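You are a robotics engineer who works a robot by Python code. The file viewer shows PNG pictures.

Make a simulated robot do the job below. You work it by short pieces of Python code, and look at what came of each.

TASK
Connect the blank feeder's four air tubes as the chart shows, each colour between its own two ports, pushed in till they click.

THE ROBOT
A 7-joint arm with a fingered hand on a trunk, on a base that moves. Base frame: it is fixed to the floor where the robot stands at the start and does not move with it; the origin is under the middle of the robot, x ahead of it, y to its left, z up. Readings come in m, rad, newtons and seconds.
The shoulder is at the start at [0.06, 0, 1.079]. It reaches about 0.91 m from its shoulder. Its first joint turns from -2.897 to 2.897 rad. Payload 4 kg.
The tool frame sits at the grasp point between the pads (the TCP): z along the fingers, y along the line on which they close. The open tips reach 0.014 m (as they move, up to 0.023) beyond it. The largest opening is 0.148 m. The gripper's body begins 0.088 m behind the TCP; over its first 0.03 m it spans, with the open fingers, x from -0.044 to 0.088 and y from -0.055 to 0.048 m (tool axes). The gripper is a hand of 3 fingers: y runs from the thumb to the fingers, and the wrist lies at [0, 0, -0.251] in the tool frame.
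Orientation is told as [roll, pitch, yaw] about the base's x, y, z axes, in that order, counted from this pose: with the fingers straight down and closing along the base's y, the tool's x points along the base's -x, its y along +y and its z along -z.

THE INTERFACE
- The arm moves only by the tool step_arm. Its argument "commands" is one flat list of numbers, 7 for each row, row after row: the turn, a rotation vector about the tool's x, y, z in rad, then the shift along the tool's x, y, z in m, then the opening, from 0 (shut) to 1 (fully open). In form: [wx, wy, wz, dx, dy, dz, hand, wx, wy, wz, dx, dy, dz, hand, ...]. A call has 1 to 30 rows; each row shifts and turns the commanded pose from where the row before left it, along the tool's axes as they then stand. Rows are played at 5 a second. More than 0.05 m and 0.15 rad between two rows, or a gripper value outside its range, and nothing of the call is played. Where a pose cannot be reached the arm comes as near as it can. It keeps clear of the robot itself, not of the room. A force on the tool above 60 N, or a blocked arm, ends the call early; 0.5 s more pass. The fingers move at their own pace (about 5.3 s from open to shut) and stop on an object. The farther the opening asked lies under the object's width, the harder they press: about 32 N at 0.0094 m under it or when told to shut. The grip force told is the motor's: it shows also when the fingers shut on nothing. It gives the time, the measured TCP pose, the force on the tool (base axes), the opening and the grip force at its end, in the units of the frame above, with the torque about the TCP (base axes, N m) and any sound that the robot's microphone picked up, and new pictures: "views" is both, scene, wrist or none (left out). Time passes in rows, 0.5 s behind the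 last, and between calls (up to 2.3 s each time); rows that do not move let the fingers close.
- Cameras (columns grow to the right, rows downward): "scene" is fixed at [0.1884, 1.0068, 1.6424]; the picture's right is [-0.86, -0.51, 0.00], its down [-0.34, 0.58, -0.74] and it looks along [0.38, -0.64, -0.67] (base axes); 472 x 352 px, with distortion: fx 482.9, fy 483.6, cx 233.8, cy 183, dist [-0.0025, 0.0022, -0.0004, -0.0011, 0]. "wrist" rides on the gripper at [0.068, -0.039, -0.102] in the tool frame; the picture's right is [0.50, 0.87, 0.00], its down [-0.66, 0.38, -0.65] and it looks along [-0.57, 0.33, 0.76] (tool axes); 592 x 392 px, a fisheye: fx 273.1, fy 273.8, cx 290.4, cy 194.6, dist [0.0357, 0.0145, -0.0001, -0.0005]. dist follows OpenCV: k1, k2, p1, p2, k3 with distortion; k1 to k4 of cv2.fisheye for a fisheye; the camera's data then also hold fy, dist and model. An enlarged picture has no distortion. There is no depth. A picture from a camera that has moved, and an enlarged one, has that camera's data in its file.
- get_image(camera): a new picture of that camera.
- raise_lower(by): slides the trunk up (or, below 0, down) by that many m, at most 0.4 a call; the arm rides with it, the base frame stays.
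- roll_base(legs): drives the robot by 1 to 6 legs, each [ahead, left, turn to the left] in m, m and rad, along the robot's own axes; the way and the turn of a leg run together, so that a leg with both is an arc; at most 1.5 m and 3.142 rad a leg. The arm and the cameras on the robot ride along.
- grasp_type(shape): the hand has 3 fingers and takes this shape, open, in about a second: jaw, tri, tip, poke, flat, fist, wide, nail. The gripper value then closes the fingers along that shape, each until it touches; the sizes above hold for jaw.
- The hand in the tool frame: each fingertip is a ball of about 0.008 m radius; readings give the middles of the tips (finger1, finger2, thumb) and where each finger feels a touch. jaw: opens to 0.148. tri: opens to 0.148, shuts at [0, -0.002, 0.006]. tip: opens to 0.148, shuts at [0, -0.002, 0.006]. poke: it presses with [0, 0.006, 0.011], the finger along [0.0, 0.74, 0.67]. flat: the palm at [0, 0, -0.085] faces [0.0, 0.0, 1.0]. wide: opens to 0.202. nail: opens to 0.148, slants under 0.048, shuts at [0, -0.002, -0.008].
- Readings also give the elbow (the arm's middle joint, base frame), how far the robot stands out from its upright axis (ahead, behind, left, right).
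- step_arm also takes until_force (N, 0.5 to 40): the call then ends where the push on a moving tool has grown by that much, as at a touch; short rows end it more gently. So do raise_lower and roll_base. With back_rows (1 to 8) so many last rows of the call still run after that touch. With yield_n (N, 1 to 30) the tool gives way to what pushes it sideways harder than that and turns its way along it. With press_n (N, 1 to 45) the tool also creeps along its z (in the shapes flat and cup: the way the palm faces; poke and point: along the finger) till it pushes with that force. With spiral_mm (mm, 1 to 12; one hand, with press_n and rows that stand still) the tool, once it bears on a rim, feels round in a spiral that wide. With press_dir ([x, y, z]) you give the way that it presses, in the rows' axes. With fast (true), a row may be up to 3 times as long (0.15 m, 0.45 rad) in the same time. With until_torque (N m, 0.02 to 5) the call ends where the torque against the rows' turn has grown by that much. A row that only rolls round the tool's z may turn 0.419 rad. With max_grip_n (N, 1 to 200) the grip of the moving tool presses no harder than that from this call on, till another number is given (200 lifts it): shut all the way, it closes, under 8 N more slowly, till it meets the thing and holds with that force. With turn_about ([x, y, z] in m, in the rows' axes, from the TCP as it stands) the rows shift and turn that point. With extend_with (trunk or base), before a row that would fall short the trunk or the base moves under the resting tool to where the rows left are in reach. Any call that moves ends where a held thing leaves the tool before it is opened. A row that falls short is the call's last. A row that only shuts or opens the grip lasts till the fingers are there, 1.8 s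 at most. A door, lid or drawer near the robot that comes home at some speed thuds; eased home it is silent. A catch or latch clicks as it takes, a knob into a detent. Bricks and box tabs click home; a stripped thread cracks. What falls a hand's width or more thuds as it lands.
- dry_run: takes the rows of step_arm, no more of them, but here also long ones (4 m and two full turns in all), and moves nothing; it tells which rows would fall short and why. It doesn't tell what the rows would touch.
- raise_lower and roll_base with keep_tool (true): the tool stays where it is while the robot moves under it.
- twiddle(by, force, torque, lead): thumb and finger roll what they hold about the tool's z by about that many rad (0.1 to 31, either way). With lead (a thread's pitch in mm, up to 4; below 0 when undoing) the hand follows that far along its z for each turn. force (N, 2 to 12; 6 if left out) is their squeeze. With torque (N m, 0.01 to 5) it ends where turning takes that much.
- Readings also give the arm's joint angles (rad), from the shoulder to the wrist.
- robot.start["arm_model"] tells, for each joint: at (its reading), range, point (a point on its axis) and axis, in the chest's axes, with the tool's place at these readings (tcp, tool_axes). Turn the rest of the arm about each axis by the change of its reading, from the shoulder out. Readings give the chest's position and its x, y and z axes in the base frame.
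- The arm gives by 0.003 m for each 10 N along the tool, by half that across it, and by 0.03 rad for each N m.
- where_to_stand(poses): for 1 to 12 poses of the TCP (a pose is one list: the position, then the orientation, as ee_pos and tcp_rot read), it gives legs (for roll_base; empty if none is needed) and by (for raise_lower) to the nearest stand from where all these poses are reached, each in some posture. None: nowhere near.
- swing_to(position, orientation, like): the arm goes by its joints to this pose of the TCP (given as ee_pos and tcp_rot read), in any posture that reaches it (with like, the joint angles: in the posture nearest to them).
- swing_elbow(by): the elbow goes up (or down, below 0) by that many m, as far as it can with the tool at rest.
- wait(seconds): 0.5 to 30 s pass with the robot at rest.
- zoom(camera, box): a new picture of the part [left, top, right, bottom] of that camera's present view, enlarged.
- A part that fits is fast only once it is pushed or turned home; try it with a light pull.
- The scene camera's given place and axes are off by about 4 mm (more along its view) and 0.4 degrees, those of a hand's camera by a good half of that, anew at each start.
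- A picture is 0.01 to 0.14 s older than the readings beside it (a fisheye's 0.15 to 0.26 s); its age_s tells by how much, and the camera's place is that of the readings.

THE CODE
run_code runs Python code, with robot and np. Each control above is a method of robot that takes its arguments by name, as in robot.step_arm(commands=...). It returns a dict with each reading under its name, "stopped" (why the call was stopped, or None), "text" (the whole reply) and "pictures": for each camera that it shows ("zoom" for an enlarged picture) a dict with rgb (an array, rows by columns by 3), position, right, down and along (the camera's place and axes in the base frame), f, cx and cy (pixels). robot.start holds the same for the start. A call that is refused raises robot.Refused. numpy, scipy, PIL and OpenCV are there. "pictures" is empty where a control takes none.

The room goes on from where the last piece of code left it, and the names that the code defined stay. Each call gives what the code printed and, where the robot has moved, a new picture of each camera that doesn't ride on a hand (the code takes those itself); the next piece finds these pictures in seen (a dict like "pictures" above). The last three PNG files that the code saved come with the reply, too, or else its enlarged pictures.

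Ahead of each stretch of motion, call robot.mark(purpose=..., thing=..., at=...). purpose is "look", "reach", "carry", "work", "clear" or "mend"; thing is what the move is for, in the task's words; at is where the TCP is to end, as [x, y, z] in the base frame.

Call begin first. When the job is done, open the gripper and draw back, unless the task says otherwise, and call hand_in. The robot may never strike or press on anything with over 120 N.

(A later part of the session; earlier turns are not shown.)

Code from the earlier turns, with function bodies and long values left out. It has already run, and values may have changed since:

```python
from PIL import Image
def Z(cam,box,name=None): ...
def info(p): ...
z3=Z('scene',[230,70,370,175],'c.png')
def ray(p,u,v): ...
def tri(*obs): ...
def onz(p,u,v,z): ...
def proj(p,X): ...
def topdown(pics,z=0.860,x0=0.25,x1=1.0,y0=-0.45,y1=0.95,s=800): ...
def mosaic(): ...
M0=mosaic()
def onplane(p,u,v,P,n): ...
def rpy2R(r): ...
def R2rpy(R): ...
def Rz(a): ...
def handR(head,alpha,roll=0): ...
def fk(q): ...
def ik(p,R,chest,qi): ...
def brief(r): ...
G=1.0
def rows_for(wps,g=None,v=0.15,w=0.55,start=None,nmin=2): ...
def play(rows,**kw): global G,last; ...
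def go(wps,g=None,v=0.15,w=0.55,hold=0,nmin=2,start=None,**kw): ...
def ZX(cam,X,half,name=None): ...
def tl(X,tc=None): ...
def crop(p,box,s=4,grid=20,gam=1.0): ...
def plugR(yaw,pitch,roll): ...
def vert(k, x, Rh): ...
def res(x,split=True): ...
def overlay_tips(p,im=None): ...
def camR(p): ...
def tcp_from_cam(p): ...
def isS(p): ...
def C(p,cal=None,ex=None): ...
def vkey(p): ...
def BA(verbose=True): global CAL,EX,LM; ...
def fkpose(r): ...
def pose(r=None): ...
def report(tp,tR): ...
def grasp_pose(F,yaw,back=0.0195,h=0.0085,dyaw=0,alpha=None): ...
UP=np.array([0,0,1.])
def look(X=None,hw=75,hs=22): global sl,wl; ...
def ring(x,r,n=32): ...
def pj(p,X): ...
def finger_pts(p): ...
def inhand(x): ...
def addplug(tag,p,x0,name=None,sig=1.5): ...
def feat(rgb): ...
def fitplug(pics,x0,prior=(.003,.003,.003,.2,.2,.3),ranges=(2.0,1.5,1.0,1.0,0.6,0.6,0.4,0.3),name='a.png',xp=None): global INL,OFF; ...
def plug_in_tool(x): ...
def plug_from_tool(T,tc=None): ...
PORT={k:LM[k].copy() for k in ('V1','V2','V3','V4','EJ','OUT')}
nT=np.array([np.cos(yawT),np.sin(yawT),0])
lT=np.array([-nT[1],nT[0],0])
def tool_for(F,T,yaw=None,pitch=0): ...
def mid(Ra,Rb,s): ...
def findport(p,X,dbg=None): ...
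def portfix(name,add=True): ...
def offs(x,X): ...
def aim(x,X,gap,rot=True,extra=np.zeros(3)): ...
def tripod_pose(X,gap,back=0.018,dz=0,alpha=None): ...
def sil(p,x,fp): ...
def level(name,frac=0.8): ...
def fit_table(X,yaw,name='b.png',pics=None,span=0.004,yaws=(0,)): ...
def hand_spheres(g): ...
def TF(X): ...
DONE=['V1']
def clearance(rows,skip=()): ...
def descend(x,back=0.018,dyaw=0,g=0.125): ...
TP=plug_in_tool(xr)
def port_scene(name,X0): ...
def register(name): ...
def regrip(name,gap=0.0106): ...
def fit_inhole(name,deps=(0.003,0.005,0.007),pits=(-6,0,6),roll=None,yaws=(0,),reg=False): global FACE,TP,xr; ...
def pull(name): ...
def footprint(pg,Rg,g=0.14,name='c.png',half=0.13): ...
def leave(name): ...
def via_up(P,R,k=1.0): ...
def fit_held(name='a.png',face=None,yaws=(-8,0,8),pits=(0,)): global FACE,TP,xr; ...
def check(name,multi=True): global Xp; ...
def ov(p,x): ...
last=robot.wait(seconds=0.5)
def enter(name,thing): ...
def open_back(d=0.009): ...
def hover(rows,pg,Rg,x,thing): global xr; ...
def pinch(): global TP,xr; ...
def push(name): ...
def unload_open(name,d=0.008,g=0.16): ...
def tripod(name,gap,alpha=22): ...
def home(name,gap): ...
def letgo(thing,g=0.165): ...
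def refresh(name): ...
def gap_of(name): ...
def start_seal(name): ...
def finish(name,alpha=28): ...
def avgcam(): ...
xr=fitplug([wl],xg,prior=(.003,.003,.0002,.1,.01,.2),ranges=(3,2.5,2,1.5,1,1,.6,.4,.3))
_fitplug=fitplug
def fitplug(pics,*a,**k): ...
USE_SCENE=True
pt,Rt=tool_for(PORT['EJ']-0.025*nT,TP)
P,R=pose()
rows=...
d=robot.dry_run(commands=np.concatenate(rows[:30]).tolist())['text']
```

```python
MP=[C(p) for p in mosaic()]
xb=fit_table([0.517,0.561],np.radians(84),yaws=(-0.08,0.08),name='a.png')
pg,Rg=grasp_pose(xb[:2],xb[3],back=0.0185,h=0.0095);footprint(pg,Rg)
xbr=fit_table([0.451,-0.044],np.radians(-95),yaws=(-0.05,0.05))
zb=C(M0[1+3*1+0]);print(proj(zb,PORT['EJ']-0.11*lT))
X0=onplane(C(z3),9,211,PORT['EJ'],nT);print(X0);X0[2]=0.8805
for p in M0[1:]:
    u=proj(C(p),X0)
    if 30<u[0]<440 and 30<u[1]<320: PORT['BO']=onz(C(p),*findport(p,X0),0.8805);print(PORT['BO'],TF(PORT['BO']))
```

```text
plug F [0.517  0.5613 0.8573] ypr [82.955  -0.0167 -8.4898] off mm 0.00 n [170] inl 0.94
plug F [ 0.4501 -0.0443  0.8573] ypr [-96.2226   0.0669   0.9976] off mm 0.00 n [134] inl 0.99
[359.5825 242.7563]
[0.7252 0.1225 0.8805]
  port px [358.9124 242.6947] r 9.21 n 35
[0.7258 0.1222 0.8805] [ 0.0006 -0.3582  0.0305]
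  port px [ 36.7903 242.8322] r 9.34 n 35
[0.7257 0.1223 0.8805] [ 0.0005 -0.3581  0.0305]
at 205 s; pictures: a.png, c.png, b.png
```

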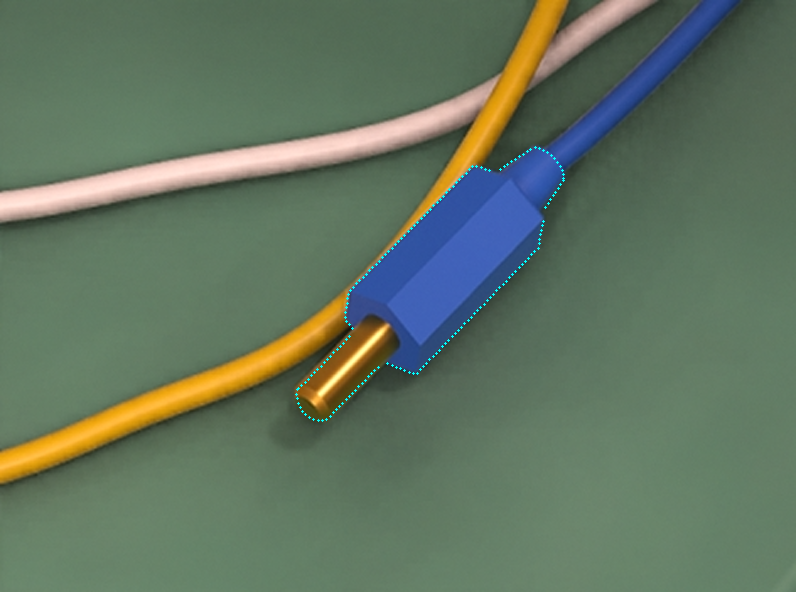

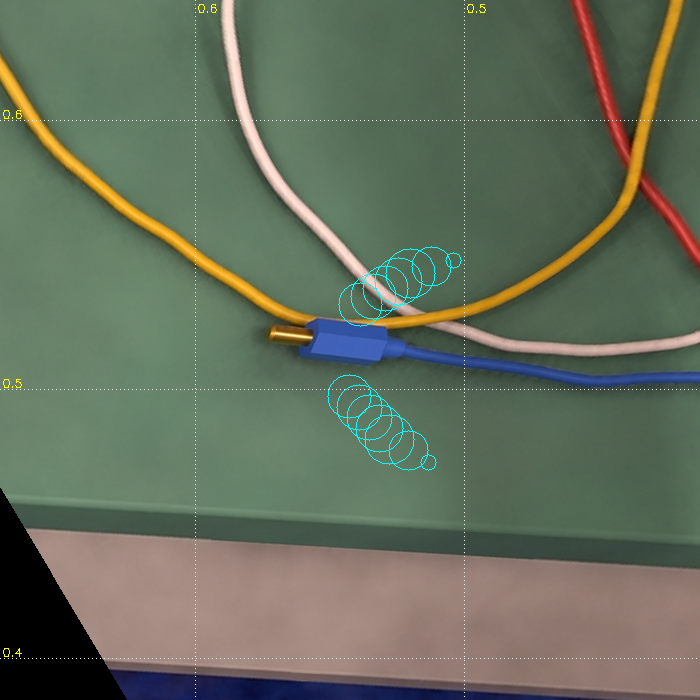

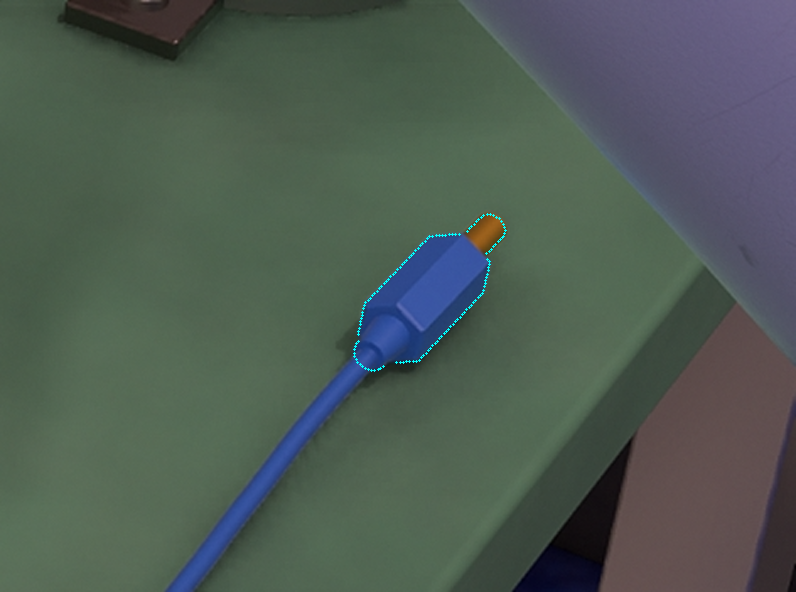

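```python
pg,Rg=grasp_pose(xbr[:2],xbr[3],back=0.019,h=0.0095)
P,R=pose()
def plan():
    P,R=pose();return rows_for([via_up(P,R),([0.66,0.18,0.935],mid(R,Rg,0.2)),(pg+[0.015,0.015,0.05],Rg),(pg+0.02*UP,Rg)],g=0.155,v=0.16,w=0.5)
d=robot.dry_run(commands=np.concatenate(plan()[:30]).tolist())['text'];print(d)
if d.startswith('every row') and letgo('red tube, right plug'):
    rows=plan();clearance(rows);DONE.append('EJ');USE_SCENE=False
    hover(rows,pg,Rg,xbr,'blue tube, right plug')
    avgcam();xr=fitplug([wl],xbr,prior=(.003,.003,.0002,.1,.01,.2),ranges=(3,2.5,2,1.5,1,1,.6,.4,.3));inhand(xr)
```

```text
every row is in reach
fingertips at the last pose, as now bent (base frame): [[0.439, -0.025, 0.882], [0.461, -0.026, 0.881], [0.449, -0.034, 0.895]]
{'t': 207.3, 'stopped': None, 'ee_pos': [0.7098, 0.2328, 0.8853], 'tcp_rot': [-1.087, -0.002, 1.504], 'wrist_force': [-1.3, 0.4, -0.2], 'moment': [0.02, -0.02, 0.01], 'grip_width': 0.0235, 'finger_force': 0.0, 'fingertips': [[0.0176, 0.0096, 0.0056], [-0.0162, 0.0102, 0.0062], [0.0003, -0.0195, 0.0064]], 'joint angles': [-0.086, 0.798, -0.452, 2.168, -0.368, -0.949, -2.709]}
{'mean force': [-0.09, -0.09, -0.27], 'touch': [None, None, [-0.002, -0.0205, 0.0147]], "joints allow a turn about the tool's z of": [6.283, -1.745]}
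at 207 s; pictures: scene
```

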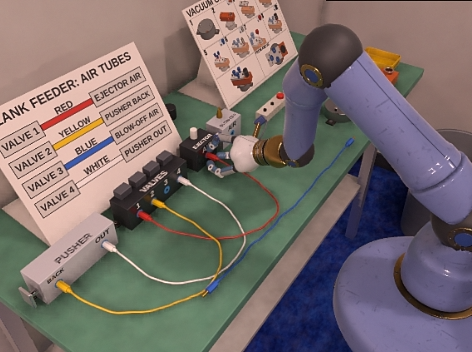

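```python
def letgo(thing,g=0.165):
    robot.mark(purpose='clear',thing=thing,at=via_up(*pose())[0].tolist())
    play([np.r_[np.zeros(6),g]]*2,max_grip_n=8);t=last.get('touch')
    return not (t and any(q is not None and np.hypot(q[0],q[1])<0.014 for q in t))
rows=plan();clearance(rows);DONE.append('EJ');USE_SCENE=False
hover(rows,pg,Rg,xbr,'blue tube, right plug')
avgcam();xr=fitplug([wl],xbr,prior=(.003,.003,.0002,.1,.01,.2),ranges=(3,2.5,2,1.5,1,1,.6,.4,.3));inhand(xr)
```

```text
21 rows; clearance {'table': (19.2, 20), 'blocks': (3.2, 0), 'knobs': (23.2, 0)}
{'t': 212.1, 'stopped': None, 'ee_pos': [0.4502, -0.0266, 0.8885], 'tcp_rot': [-0.922, 0.003, -0.109], 'wrist_force': [-0.1, -0.5, 0.5], 'moment': [0.0, 0.01, -0.02], 'grip_width': 0.0231, 'finger_force': 0.0, 'fingertips': [[0.0166, 0.0105, 0.0056], [-0.0162, 0.0102, 0.0062], [0.0003, -0.0195, 0.0064]], 'joint angles': [-0.393, 1.141, -1.145, 2.133, 0.677, 0.106, -2.382]}
{"joints allow a turn about the tool's z of": [5.934, -2.443]}
err mm [-1.7903 -1.2438 -0.9106] deg [0.1719 0.0568 0.1088] | ee-cam [-0.3152 -0.3113  0.4649] fk-cam [-1.3203 -0.29    0.3717]
plug F [ 0.4501 -0.0431  0.8571] ypr [-95.8976  -0.3592   5.1461] off mm 0.00 n [110] inl 0.95
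tips in plug frame mm [[-18.7, -18.0, 19.3], [-17.9, 14.8, 19.1], [-0.0, -1.8, 42.8]]
plug F [ 0.4505 -0.0439  0.8573] ypr [-96.207   -0.0096   5.9722] off mm 0.00 n [117] inl 0.98
tips in plug frame mm [[-19.3, -18.6, 19.2], [-18.7, 14.2, 19.0], [-0.5, -2.3, 42.6]]
at 212 s; pictures: scene, a.png
```

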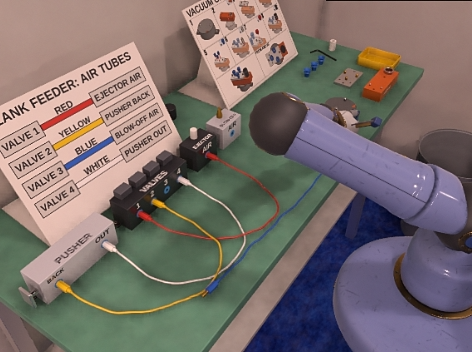

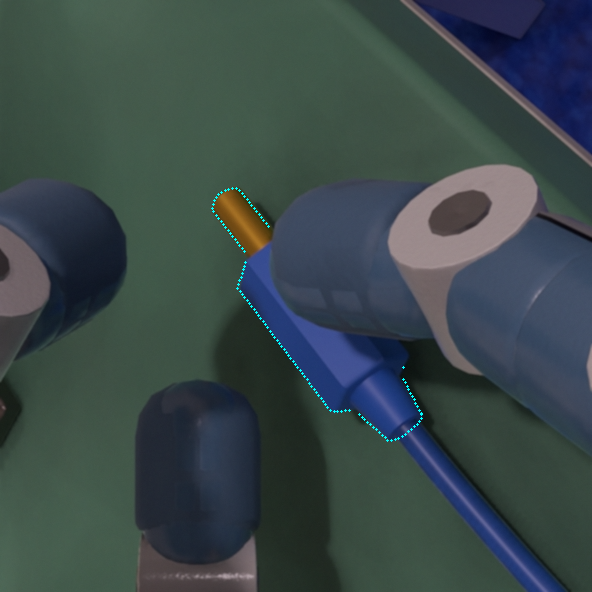

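```python
descend(xr,0.019,0,g=0.128);pinch()
```

```text
{'t': 215.3, 'stopped': "stopped in row 10: the force on the tool changed by as much as was asked; the commanded pose now lies on the row's line, as far along as the tool got", 'ee_pos': [0.4519, -0.0243, 0.8677], 'tcp_rot': [-0.92, 0.002, -0.105], 'wrist_force': [0.2, -0.3, 2.1], 'moment': [0.0, -0.01, 0.0], 'grip_width': 0.0196, 'finger_force': 0.1, 'fingertips': [[0.0144, 0.0084, 0.0057], [-0.0148, 0.0082, 0.0059], [0.0002, -0.017, 0.0055]], 'joint angles': [-0.38, 1.182, -1.101, 2.121, 0.691, 0.084, -2.349]}
{'touch': [[0.0182, 0.0148, 0.0106], [-0.0183, 0.0149, 0.0104], None], "joints allow a turn about the tool's z of": [5.934, -2.618], 'stopped in row 10': "the force on the tool changed by as much as was asked; the commanded pose now lies on the row's line, as far along as the tool got"}
err mm [ 0.5062 -0.1007 -0.421 ] deg [0.2602 0.0819 0.1273] | ee-cam [-1.4267  0.2291 -1.4695] fk-cam [-2.8043  0.6561 -1.6685]
plug F [ 0.4512 -0.0438  0.8582] ypr [-96.6687   0.3767  -1.2611] off mm 0.00 n [119] inl 1.00
tips in plug frame mm [[-19.8, -15.0, 0.5], [-19.8, 14.2, 0.5], [-4.6, -0.6, 20.8]]
{'t': 216.9, 'stopped': None, 'ee_pos': [0.4519, -0.0242, 0.8673], 'tcp_rot': [-0.92, 0.002, -0.105], 'wrist_force': [-0.3, 0.5, -0.1], 'moment': [-0.02, -0.03, -0.01], 'grip_width': 0.014, 'finger_force': 8.2, 'fingertips': [[0.0132, 0.0056, 0.0048], [-0.012, 0.004, 0.005], [0.0004, -0.0088, 0.0029]], 'joint angles': [-0.38, 1.182, -1.101, 2.121, 0.691, 0.084, -2.349]}
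{'mean force': [0.31, 0.37, 0.72], 'touch': [[0.0065, 0.0058, 0.005], [-0.006, 0.0055, 0.0054], [0.0014, -0.0023, 0.0067]], "joints allow a turn about the tool's z of": [5.934, -2.618]}
plug F [ 0.4502 -0.0447  0.8606] ypr [-97.0879   0.1049   0.5671] off mm 0.00 n [90] inl 1.00
tips in plug frame mm [[-19.7, -13.1, 0.3], [-19.1, 12.1, 1.4], [-12.7, -0.2, 12.9]]
at 217 s; pictures: scene, b.png, a.png
```

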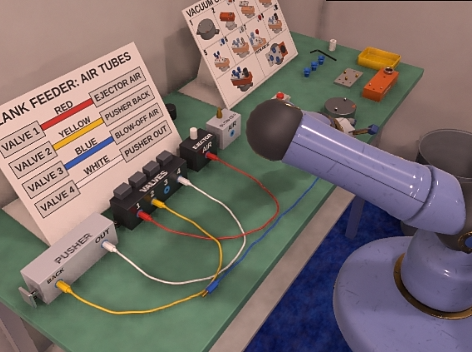

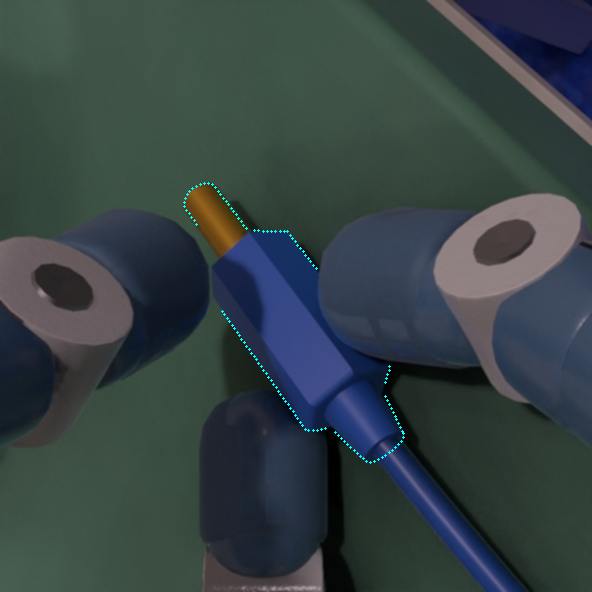

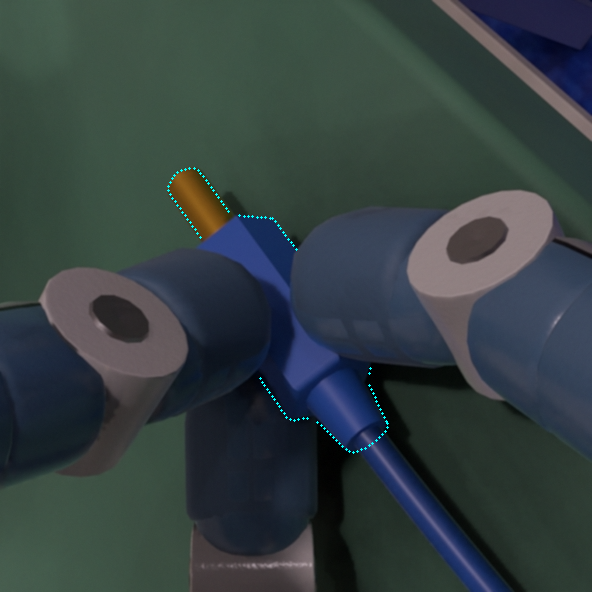

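```python
refresh('BO');USE_SCENE=True
pt,Rt=tool_for(PORT['BO']-0.024*nT,TP);P,R=pose()
robot.mark(purpose='carry',thing='blue tube, right plug, to BLOW-OFF AIR',at=pt.tolist())
rows=rows_for([(P+[0.003,0.002,0.018],R),([0.53,0.008,0.905],mid(R,Rt,0.3)),([0.625,0.08,0.905],mid(R,Rt,0.75)),(pt-0.014*nT+0.005*UP-0.005*lT,Rt),(pt,Rt)],v=0.11,w=0.55)
d=robot.dry_run(commands=np.concatenate(rows[:30]).tolist())['text'];print(d)
if clearance(rows)>0 and d.startswith('every row'):
    play(rows+[np.r_[np.zeros(6),G]]*2);check('BO')
```

```text
port px [257.1732 168.1538] r 9.43 n 82
every row is in reach
fingertips at the last pose, as now bent (base frame): [[0.681, 0.113, 0.881], [0.683, 0.138, 0.882], [0.689, 0.126, 0.893]]
19 rows; clearance {'table': (9.3, 0), 'blocks': (23.2, 18)}
{'t': 221.2, 'stopped': None, 'ee_pos': [0.68, 0.1256, 0.8878], 'tcp_rot': [-0.921, 0.002, 1.523], 'wrist_force': [0.4, -0.2, 0.3], 'moment': [0.0, 0.01, 0.0], 'grip_width': 0.0135, 'finger_force': 7.5, 'fingertips': [[0.0132, 0.0056, 0.0048], [-0.012, 0.004, 0.005], [0.0005, -0.0077, 0.0034]], 'joint angles': [0.232, 0.738, -0.419, 2.032, -0.873, -0.768, -2.508]}
{'mean force': [-0.13, 0.18, -0.28], 'touch': [[0.008, 0.0063, 0.0048], [-0.006, 0.0049, 0.0054], [0.0003, -0.0029, 0.0065]], "joints allow a turn about the tool's z of": [6.283, -1.745]}
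  port px [234.0252 234.3138] r 9.41 n 87
  shift mm [-0.2915  0.4341 -0.0381]
plug F [0.7027 0.1245 0.8796] ypr [-3.5744 -0.8231 -0.7836] off mm 0.25 n [83, 94] inl 0.95
tips in plug frame mm [[-20.3, -13.1, 0.7], [-19.6, 12.2, 1.8], [-13.7, -0.2, 12.2]]
tip rel port mm: along -8.04 left 0.69 up -1.11 | yaw 0.1 pitch -0.8 | gap 22.83
at 221 s; pictures: scene, a.png
```

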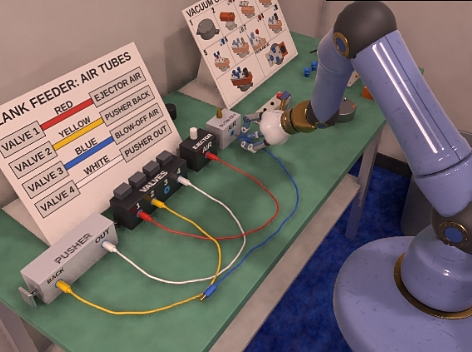

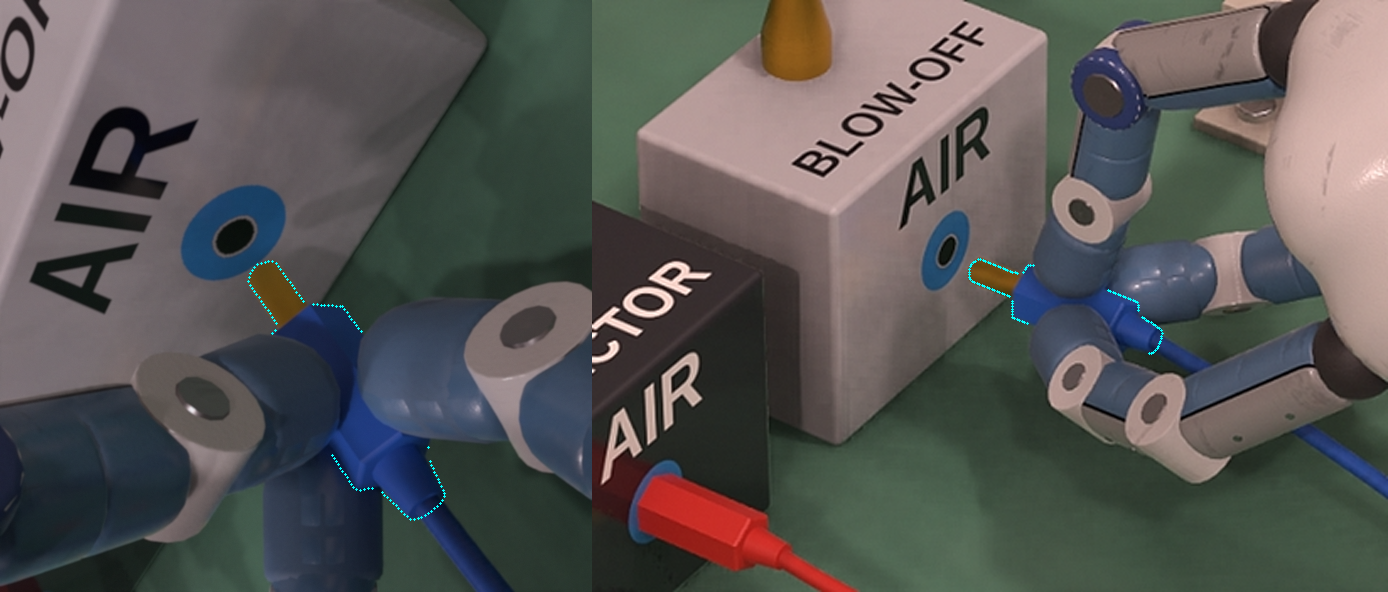

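```python
enter('BO','blue tube, right plug, into BLOW-OFF AIR')
if gap_of('BO')<0.012:
    start_seal('BO')
    if gap_of('BO')<0.008: h=finish('BO')
```

```text
{'t': 223.5, 'stopped': None, 'ee_pos': [0.6935, 0.1238, 0.8898], 'tcp_rot': [-0.919, 0.002, 1.523], 'wrist_force': [-3.5, 0.8, -1.3], 'moment': [-0.03, 0.03, 0.0], 'grip_width': 0.0143, 'finger_force': 8.1, 'fingertips': [[0.0134, 0.007, 0.0052], [-0.0108, 0.0045, 0.0039], [0.0005, -0.0077, 0.0034]], 'joint angles': [0.23, 0.752, -0.41, 1.984, -0.888, -0.74, -2.473]}
{'touch': [[0.0083, 0.0056, 0.0046], [-0.0062, 0.0066, 0.0047], [0.0007, -0.0032, 0.0065]], "joints allow a turn about the tool's z of": [6.283, -1.745]}
  port px [215.9329 192.4606] r 9.31 n 79
  shift mm [-0.2904  1.9768  0.9706]
plug F [0.7147 0.123  0.881 ] ypr [-2.3279 -0.2267  1.6405] off mm 0.24 n [51, 67] inl 0.91
tips in plug frame mm [[-19.8, -13.8, -1.0], [-19.2, 10.4, 1.7], [-12.3, -0.9, 11.8]]
tip rel port mm: along 4.02 left 0.30 up 0.46 | yaw 1.3 pitch -0.2 | gap 10.77
{'t': 224.6, 'stopped': None, 'ee_pos': [0.7007, 0.1239, 0.8905], 'tcp_rot': [-0.918, 0.003, 1.519], 'wrist_force': [-9.2, 1.1, 0.3], 'moment': [-0.02, 0.05, -0.01], 'grip_width': 0.0148, 'finger_force': 10.3, 'fingertips': [[0.0126, 0.0056, 0.0039], [-0.0108, 0.0045, 0.0039], [-0.0003, -0.0064, 0.0016]], 'joint angles': [0.229, 0.761, -0.405, 1.958, -0.895, -0.721, -2.454]}
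{'touch': [[0.0082, 0.0067, 0.0053], [-0.0056, 0.006, 0.0052], [0.0014, -0.001, 0.0061]], "joints allow a turn about the tool's z of": [6.283, -1.745]}
plug F [0.7196 0.1234 0.8811] ypr [-1.5097 -0.1571  3.434 ] off mm -0.64 n [46, 49] inl 0.88
tips in plug frame mm [[-19.5, -12.2, 2.5], [-18.2, 11.2, 3.3], [-13.7, 0.6, 13.4]]
tip rel port mm: along 8.95 left 1.23 up 0.54 | yaw 2.1 pitch -0.2 | gap 5.84
{'t': 225.9, 'stopped': None, 'ee_pos': [0.6997, 0.125, 0.8889], 'tcp_rot': [-0.921, 0.006, 1.521], 'wrist_force': [-0.7, -0.2, 0.5], 'moment': [0.0, 0.03, -0.02], 'grip_width': 0.0267, 'finger_force': 0.0, 'fingertips': [[0.0192, 0.0103, 0.0049], [-0.0183, 0.0093, 0.0051], [-0.0002, -0.0177, 0.0055]], 'joint angles': [0.229, 0.761, -0.407, 1.965, -0.888, -0.731, -2.463]}
{'mean force': [-0.39, 0.13, 0.26], "joints allow a turn about the tool's z of": [6.283, -1.745]}
3 rows; clearance {'table': (12.4, 2), 'blocks': (1.2, 0), 'knobs': (21.2, 0)}
{'t': 227.2, 'stopped': None, 'ee_pos': [0.6951, 0.1234, 0.8844], 'tcp_rot': [-1.082, 0.001, 1.51], 'wrist_force': [0.8, 0.5, 0.0], 'moment': [0.03, 0.01, 0.0], 'grip_width': 0.0222, 'finger_force': 0.2, 'fingertips': [[0.0148, 0.0083, 0.0058], [-0.0138, 0.0079, 0.0049], [0.0003, -0.0166, 0.0051]], 'joint angles': [0.239, 0.836, -0.412, 2.035, -0.67, -0.976, -2.655]}
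{"joints allow a turn about the tool's z of": [6.283, -1.745]}
err mm [-0.4231  0.1322  0.4806] deg [-0.1     0.0451  0.1953] | ee-cam [-0.4715 -1.5041 -0.5962] fk-cam [-0.5144 -1.271  -1.5554]
plug F [0.7197 0.1238 0.8808] ypr [-2.9073  1.1573  0.2762] off mm -0.71 n [80, 82] inl 0.91
tips in plug frame mm [[-23.3, -15.5, -5.6], [-23.7, 13.1, -4.8], [-11.7, -1.0, 16.5]]
tip rel port mm: along 9.02 left 1.25 up 0.61 | yaw 0.7 pitch 1.2 | gap 5.77
{'t': 228.8, 'stopped': None, 'ee_pos': [0.6957, 0.125, 0.8844], 'tcp_rot': [-1.084, 0.006, 1.509], 'wrist_force': [3.1, -1.7, 0.8], 'moment': [0.03, -0.09, -0.01], 'grip_width': 0.0123, 'finger_force': 25.8, 'fingertips': [[0.0113, 0.0051, 0.0059], [-0.0114, 0.0047, 0.0051], [0.0002, -0.0105, 0.0037]], 'joint angles': [0.237, 0.833, -0.41, 2.035, -0.667, -0.976, -2.656]}
{'mean force': [3.04, -0.96, 0.44], 'touch': [[0.006, 0.0049, 0.0049], [-0.0061, 0.0037, 0.0046], [-0.0003, -0.0075, 0.0056]], "joints allow a turn about the tool's z of": [6.283, -1.745]}
{'t': 230.4, 'stopped': None, 'ee_pos': [0.7039, 0.1231, 0.8847], 'tcp_rot': [-1.079, 0.002, 1.507], 'wrist_force': [-16.1, -0.1, 2.5], 'moment': [0.03, 0.02, 0.05], 'grip_width': 0.0132, 'finger_force': 30.4, 'fingertips': [[0.0112, 0.0074, 0.0061], [-0.011, 0.007, 0.0051], [0.0004, -0.0098, 0.0027]], 'joint angles': [0.232, 0.841, -0.408, 2.004, -0.67, -0.946, -2.635]}
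{'touch': [[0.0063, 0.0062, 0.0042], [-0.0072, 0.0048, 0.004], [-0.0009, -0.0059, 0.0058]], "joints allow a turn about the tool's z of": [6.283, -1.745], 'heard': 'snap'}
{'t': 231.9, 'stopped': None, 'ee_pos': [0.7014, 0.1248, 0.8839], 'tcp_rot': [-1.085, 0.004, 1.508], 'wrist_force': [4.1, -3.1, 1.2], 'moment': [0.02, -0.05, -0.01], 'grip_width': 0.0129, 'finger_force': 29.8, 'fingertips': [[0.0112, 0.0049, 0.0057], [-0.0115, 0.0063, 0.0048], [0.0002, -0.0096, 0.0045]], 'joint angles': [0.232, 0.841, -0.41, 2.018, -0.663, -0.965, -2.648]}
{'mean force': [3.47, -2.76, 0.88], 'touch': [[0.0069, 0.0048, 0.0042], [-0.0073, 0.0047, 0.0034], [0.0002, -0.0053, 0.0066]], "joints allow a turn about the tool's z of": [6.283, -1.745]}
moved mm -1.6932775130539308
plug F [0.7253 0.1224 0.8795] ypr [-4.5302 -0.8736  3.8534] off mm -0.82 n [38, 44] inl 0.96
tips in plug frame mm [[-20.2, -11.4, -2.5], [-22.0, 11.2, -3.4], [-14.9, -0.3, 10.9]]
tip rel port mm: along 14.71 left -0.23 up -1.22 | yaw -0.9 pitch -0.9 | gap 0.08
at 232 s; pictures: scene, a.png
```

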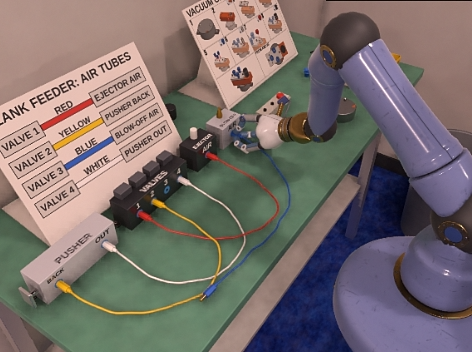

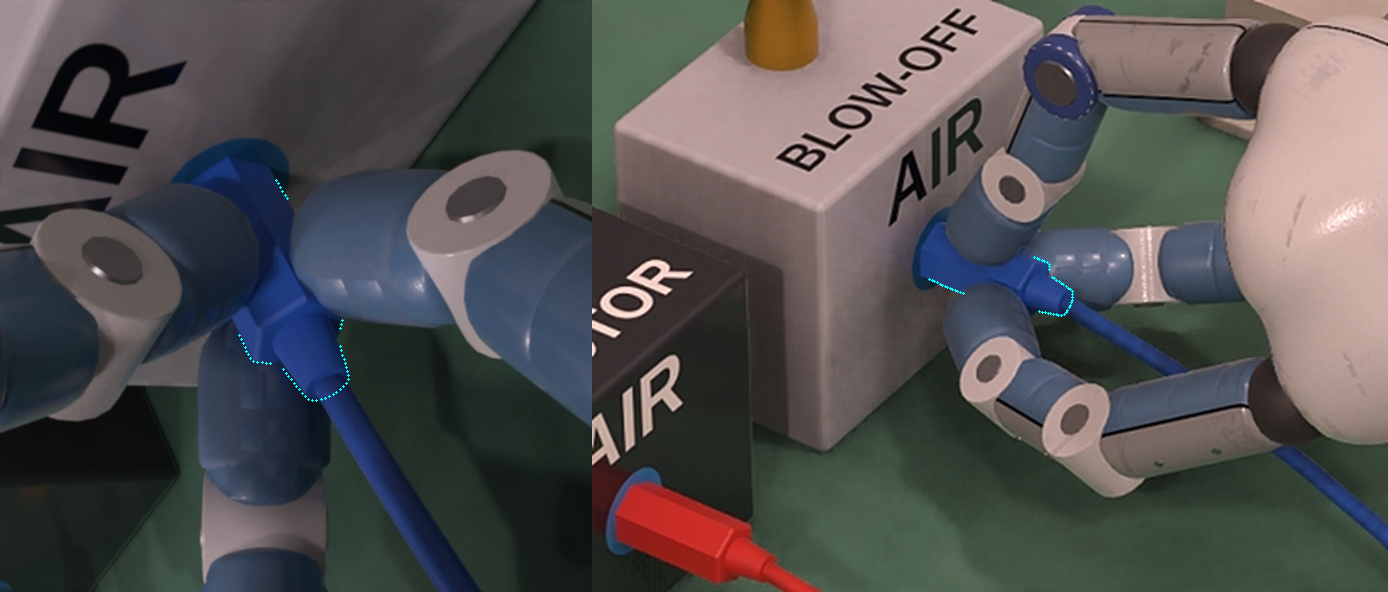

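```python
MP=[C(p) for p in mosaic()];refresh('V3')
xb=fit_table([0.515,0.572],np.radians(87),yaws=(-0.08,0.08),name='a.png',span=0.005)
pg,Rg=grasp_pose(xb[:2],xb[3],back=0.0185,h=0.0095);footprint(pg,Rg,half=0.08)
Image.fromarray(topdown(MP,z=0.853)).save('b.png')
```

```text
port px [254.0679 164.9656] r 10.06 n 77
plug F [0.5156 0.5712 0.8573] ypr [83.1184 -0.0138 -4.0045] off mm 0.00 n [165] inl 0.93
at 232 s; pictures: a.png, c.png, b.png
```

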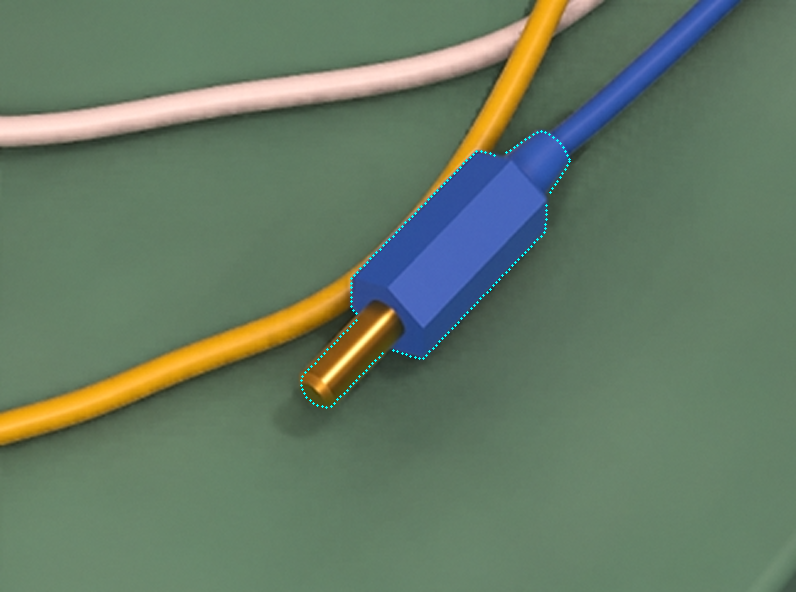

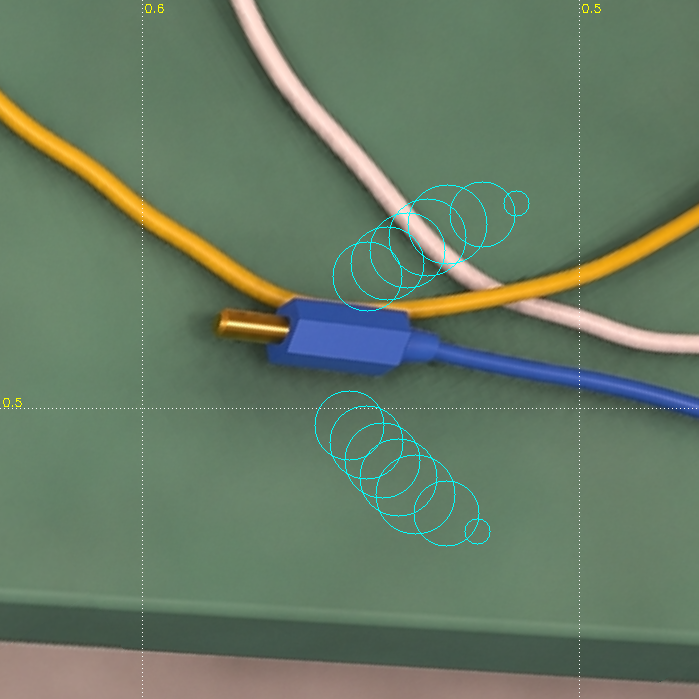

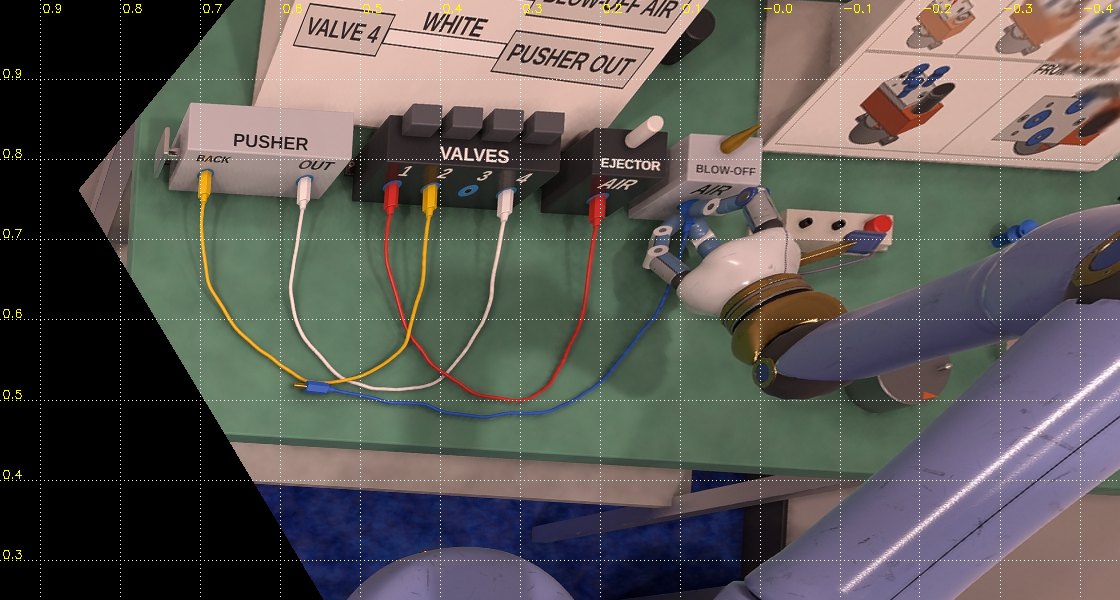

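```python
pg,Rg=grasp_pose(xb[:2],xb[3],back=0.016,h=0.0095,dyaw=np.radians(-6))
def plan():
    P,R=pose();return rows_for([via_up(P,R),([0.675,0.20,0.94],mid(R,Rg,0.15)),(pg+[0.025,-0.04,0.055],mid(R,Rg,0.95)),(pg+0.02*UP,Rg)],g=0.155,v=0.18,w=0.5)
rows=plan();extra=rows_for([(pg+[-0.03,0,0],Rg)],g=0.15,start=(pg+0.02*UP,Rg))
d=robot.dry_run(commands=np.concatenate((rows+extra)[:30]).tolist())['text'];print(len(rows),d)
if d.startswith('every row') and letgo('blue tube, right plug'):
    rows=plan();clearance(rows);DONE.append('BO')
    hover(rows,pg,Rg,xb,'blue tube, left plug')
```

```text
19 every row is in reach
fingertips at the last pose, as now bent (base frame): [[0.493, 0.554, 0.864], [0.472, 0.559, 0.864], [0.484, 0.565, 0.878]]
{'t': 234.4, 'stopped': None, 'ee_pos': [0.7017, 0.1246, 0.8837], 'tcp_rot': [-1.081, 0.003, 1.509], 'wrist_force': [0.4, 0.0, -0.2], 'moment': [-0.03, 0.0, 0.01], 'grip_width': 0.0236, 'finger_force': 0.0, 'fingertips': [[0.017, 0.01, 0.0062], [-0.0174, 0.0106, 0.0067], [-0.0008, -0.0199, 0.0061]], 'joint angles': [0.232, 0.841, -0.41, 2.014, -0.668, -0.96, -2.642]}
{'mean force': [-0.31, -0.22, 0.37], "joints allow a turn about the tool's z of": [6.283, -1.745]}
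19 rows; clearance {'table': (19.2, 18), 'blocks': (3.8, 0), 'knobs': (23.8, 0)}
{'t': 238.8, 'stopped': None, 'ee_pos': [0.5116, 0.5555, 0.8894], 'tcp_rot': [-0.927, 0.004, 2.91], 'wrist_force': [0.2, 0.0, 0.1], 'moment': [0.02, 0.0, 0.03], 'grip_width': 0.0236, 'finger_force': 0.2, 'fingertips': [[0.017, 0.01, 0.0062], [-0.0166, 0.0099, 0.0054], [-0.0008, -0.0199, 0.0061]], 'joint angles': [-0.159, 0.583, -0.169, 2.328, -1.489, -0.979, -2.838]}
{"joints allow a turn about the tool's z of": [5.76, -0.175]}
err mm [-1.441   1.7633  0.8037] deg [ 0.0466 -0.0992 -0.3746] | ee-cam [-0.7998 -1.9215 -0.7565] fk-cam [-1.4654 -0.049   0.5856]
plug F [0.5152 0.5718 0.8582] ypr [83.3068  0.1697 -3.6693] off mm 0.01 n [110, 136] inl 0.96
tips in plug frame mm [[-18.2, -15.5, 20.0], [-14.9, 17.9, 20.5], [1.7, 0.1, 43.9]]
at 239 s; pictures: scene, a.png
```

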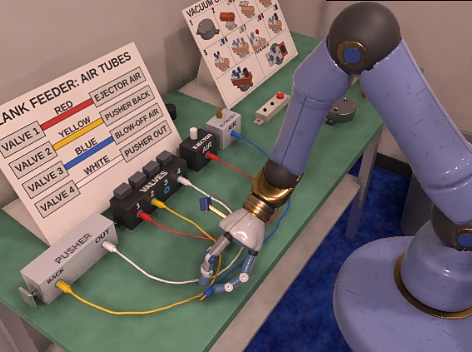

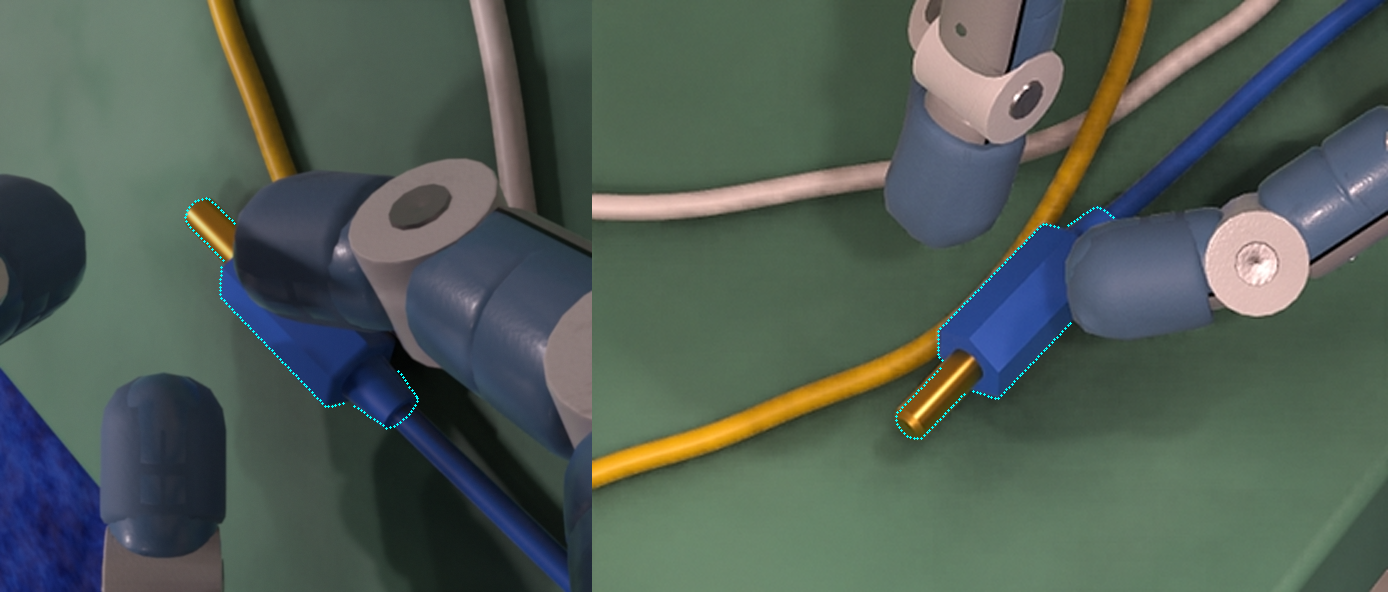

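```python
P,R=pose();Q=plugR(xr[3],0,0)
p1=P+Q@[-0.001,-0.001,0];p1[2]=0.8738+(P[2]-0.8897);p2=p1+Q@[0,0.029,0]
robot.mark(purpose='reach',thing='blue tube, left plug, slid clear of the yellow tube',at=p2.tolist())
go([(p1+0.002*UP,R),(p1+Q@[0,0.003,0],R),(p2,R)],v=0.025,hold=1)
best=None;look()
for yw in (-0.25,-0.1,0,0.1,0.25):
    for dl in (0.027,0.030):
        c=xr[:3]+Q@[-0.018,dl,0];x0=np.r_[c+plugR(xr[3]+yw,0,0)[:,0]*0.018,xr[3]+yw,0,0]
        try: x=fitplug([wl,sl],x0,prior=(.003,.003,.0005,.1,.01,.4),name=None,ranges=(3,2.5,2,1.5,1,.6,.3))
        except Exception: continue
        if best is None or INL>best[0]: best=(INL,x)
xr=fitplug([wl,sl],best[1],prior=(.003,.003,.0005,.1,.01,.4));inhand(xr)
ZX('scene',xr[:3]+[0.015,-0.03,0],35,'b.png');ZX('wrist',xr[:3]+[0.015,-0.03,0],130,'c.png')
```

```text
{'t': 241.3, 'stopped': None, 'ee_pos': [0.4823, 0.5586, 0.8725], 'tcp_rot': [-0.925, 0.0, 2.919], 'wrist_force': [0.3, -0.2, 0.4], 'moment': [0.02, -0.02, 0.01], 'grip_width': 0.0236, 'finger_force': 0.1, 'fingertips': [[0.0175, 0.0093, 0.0057], [-0.0166, 0.0099, 0.0054], [-0.0008, -0.0199, 0.0061]], 'joint angles': [-0.155, 0.607, -0.155, 2.41, -1.415, -0.986, -2.965]}
{"joints allow a turn about the tool's z of": [5.934, 0.0]}
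plug F [0.49   0.574  0.8577] ypr [ 81.7107  -0.8852 -14.533 ] off mm -0.05 n [122, 132] inl 0.99
tips in plug frame mm [[-19.4, -13.2, 4.7], [-17.3, 20.8, 4.5], [-0.5, 3.6, 28.1]]
at 241 s; pictures: scene, a.png, b.png, c.png
```

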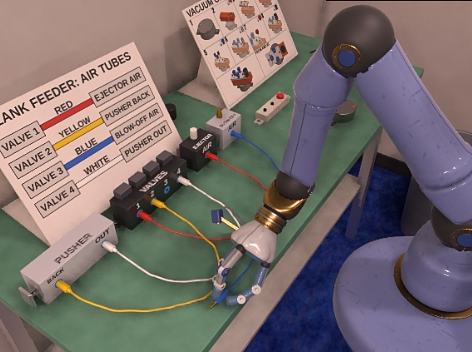

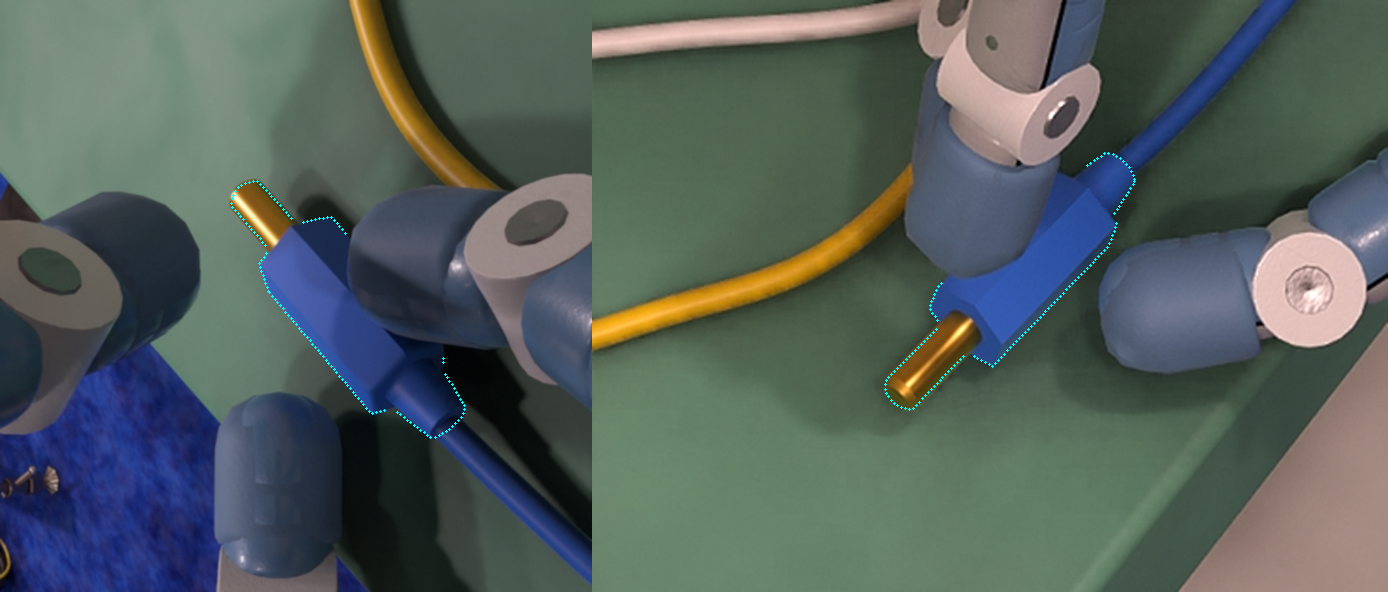

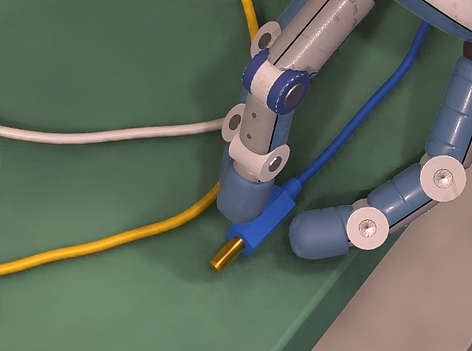

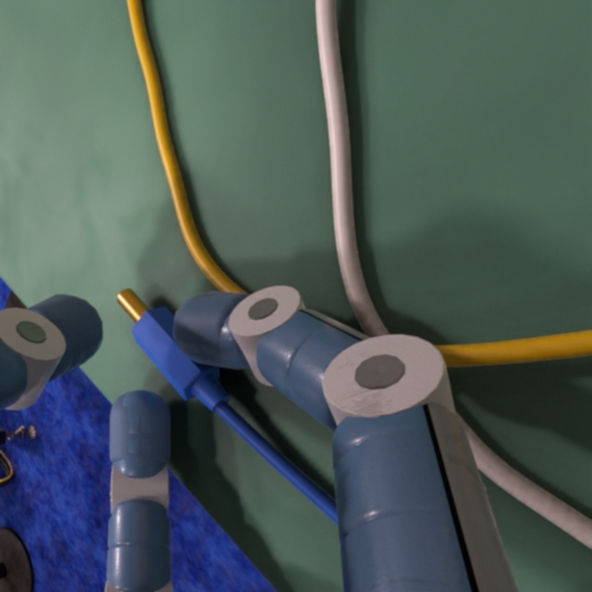

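```python
print(onz(C(wl),490,185,0.8515))
P,R=pose();Q=plugR(xr[3],0,0)
robot.mark(purpose='reach',thing='blue tube, left plug',at=(P-0.004*UP).tolist())
go([(P+Q@[-0.001,-0.0025,-0.002],R),(P+Q@[-0.001,-0.0025,-0.008],R)],g=0.128,v=0.006,until_force=2.0)
xr[:3]+=Q@[0,0.001,0]
pinch()
```

```text
[0.5114 0.5545 0.8515]
{'t': 243.9, 'stopped': "stopped in row 8: the force on the tool changed by as much as was asked; the commanded pose now lies on the row's line, as far along as the tool got", 'ee_pos': [0.4855, 0.5573, 0.8691], 'tcp_rot': [-0.925, 0.0, 2.919], 'wrist_force': [-0.1, 0.9, 0.2], 'moment': [0.02, 0.01, -0.01], 'grip_width': 0.0189, 'finger_force': 0.2, 'fingertips': [[0.0154, 0.007, 0.0061], [-0.0151, 0.0086, 0.0054], [-0.0001, -0.0166, 0.0061]], 'joint angles': [-0.15, 0.625, -0.155, 2.398, -1.415, -0.99, -2.971]}
{"joints allow a turn about the tool's z of": [5.934, 0.0], 'stopped in row 8': "the force on the tool changed by as much as was asked; the commanded pose now lies on the row's line, as far along as the tool got"}
plug F [0.4897 0.5735 0.8573] ypr [ 81.0631  -0.2408 -11.634 ] off mm -0.78 n [117, 118] inl 0.97
tips in plug frame mm [[-17.7, -14.8, 2.6], [-17.2, 15.8, 1.8], [-2.6, -0.3, 21.6]]
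{'t': 245.1, 'stopped': None, 'ee_pos': [0.4855, 0.5573, 0.8689], 'tcp_rot': [-0.925, 0.0, 2.919], 'wrist_force': [0.2, 0.7, 0.7], 'moment': [0.01, 0.0, 0.0], 'grip_width': 0.0099, 'finger_force': 0.1, 'fingertips': [[0.0133, 0.0055, 0.0075], [-0.0135, 0.0067, 0.0067], [-0.0001, -0.0124, 0.0045]], 'joint angles': [-0.15, 0.627, -0.154, 2.398, -1.415, -0.99, -2.972]}
{'mean force': [-0.24, -0.26, 0.39], 'touch': [[0.0067, 0.0064, 0.0063], [-0.0066, 0.0085, 0.0085], None], "joints allow a turn about the tool's z of": [5.934, 0.0]}
plug F [0.4897 0.5756 0.8574] ypr [ 80.1747   0.1248 -14.4855] off mm -1.45 n [80, 111] inl 0.99
tips in plug frame mm [[-17.5, -13.3, 2.9], [-17.4, 13.6, 2.4], [-8.4, -0.3, 19.0]]
at 245 s; pictures: scene, b.png, a.png
```

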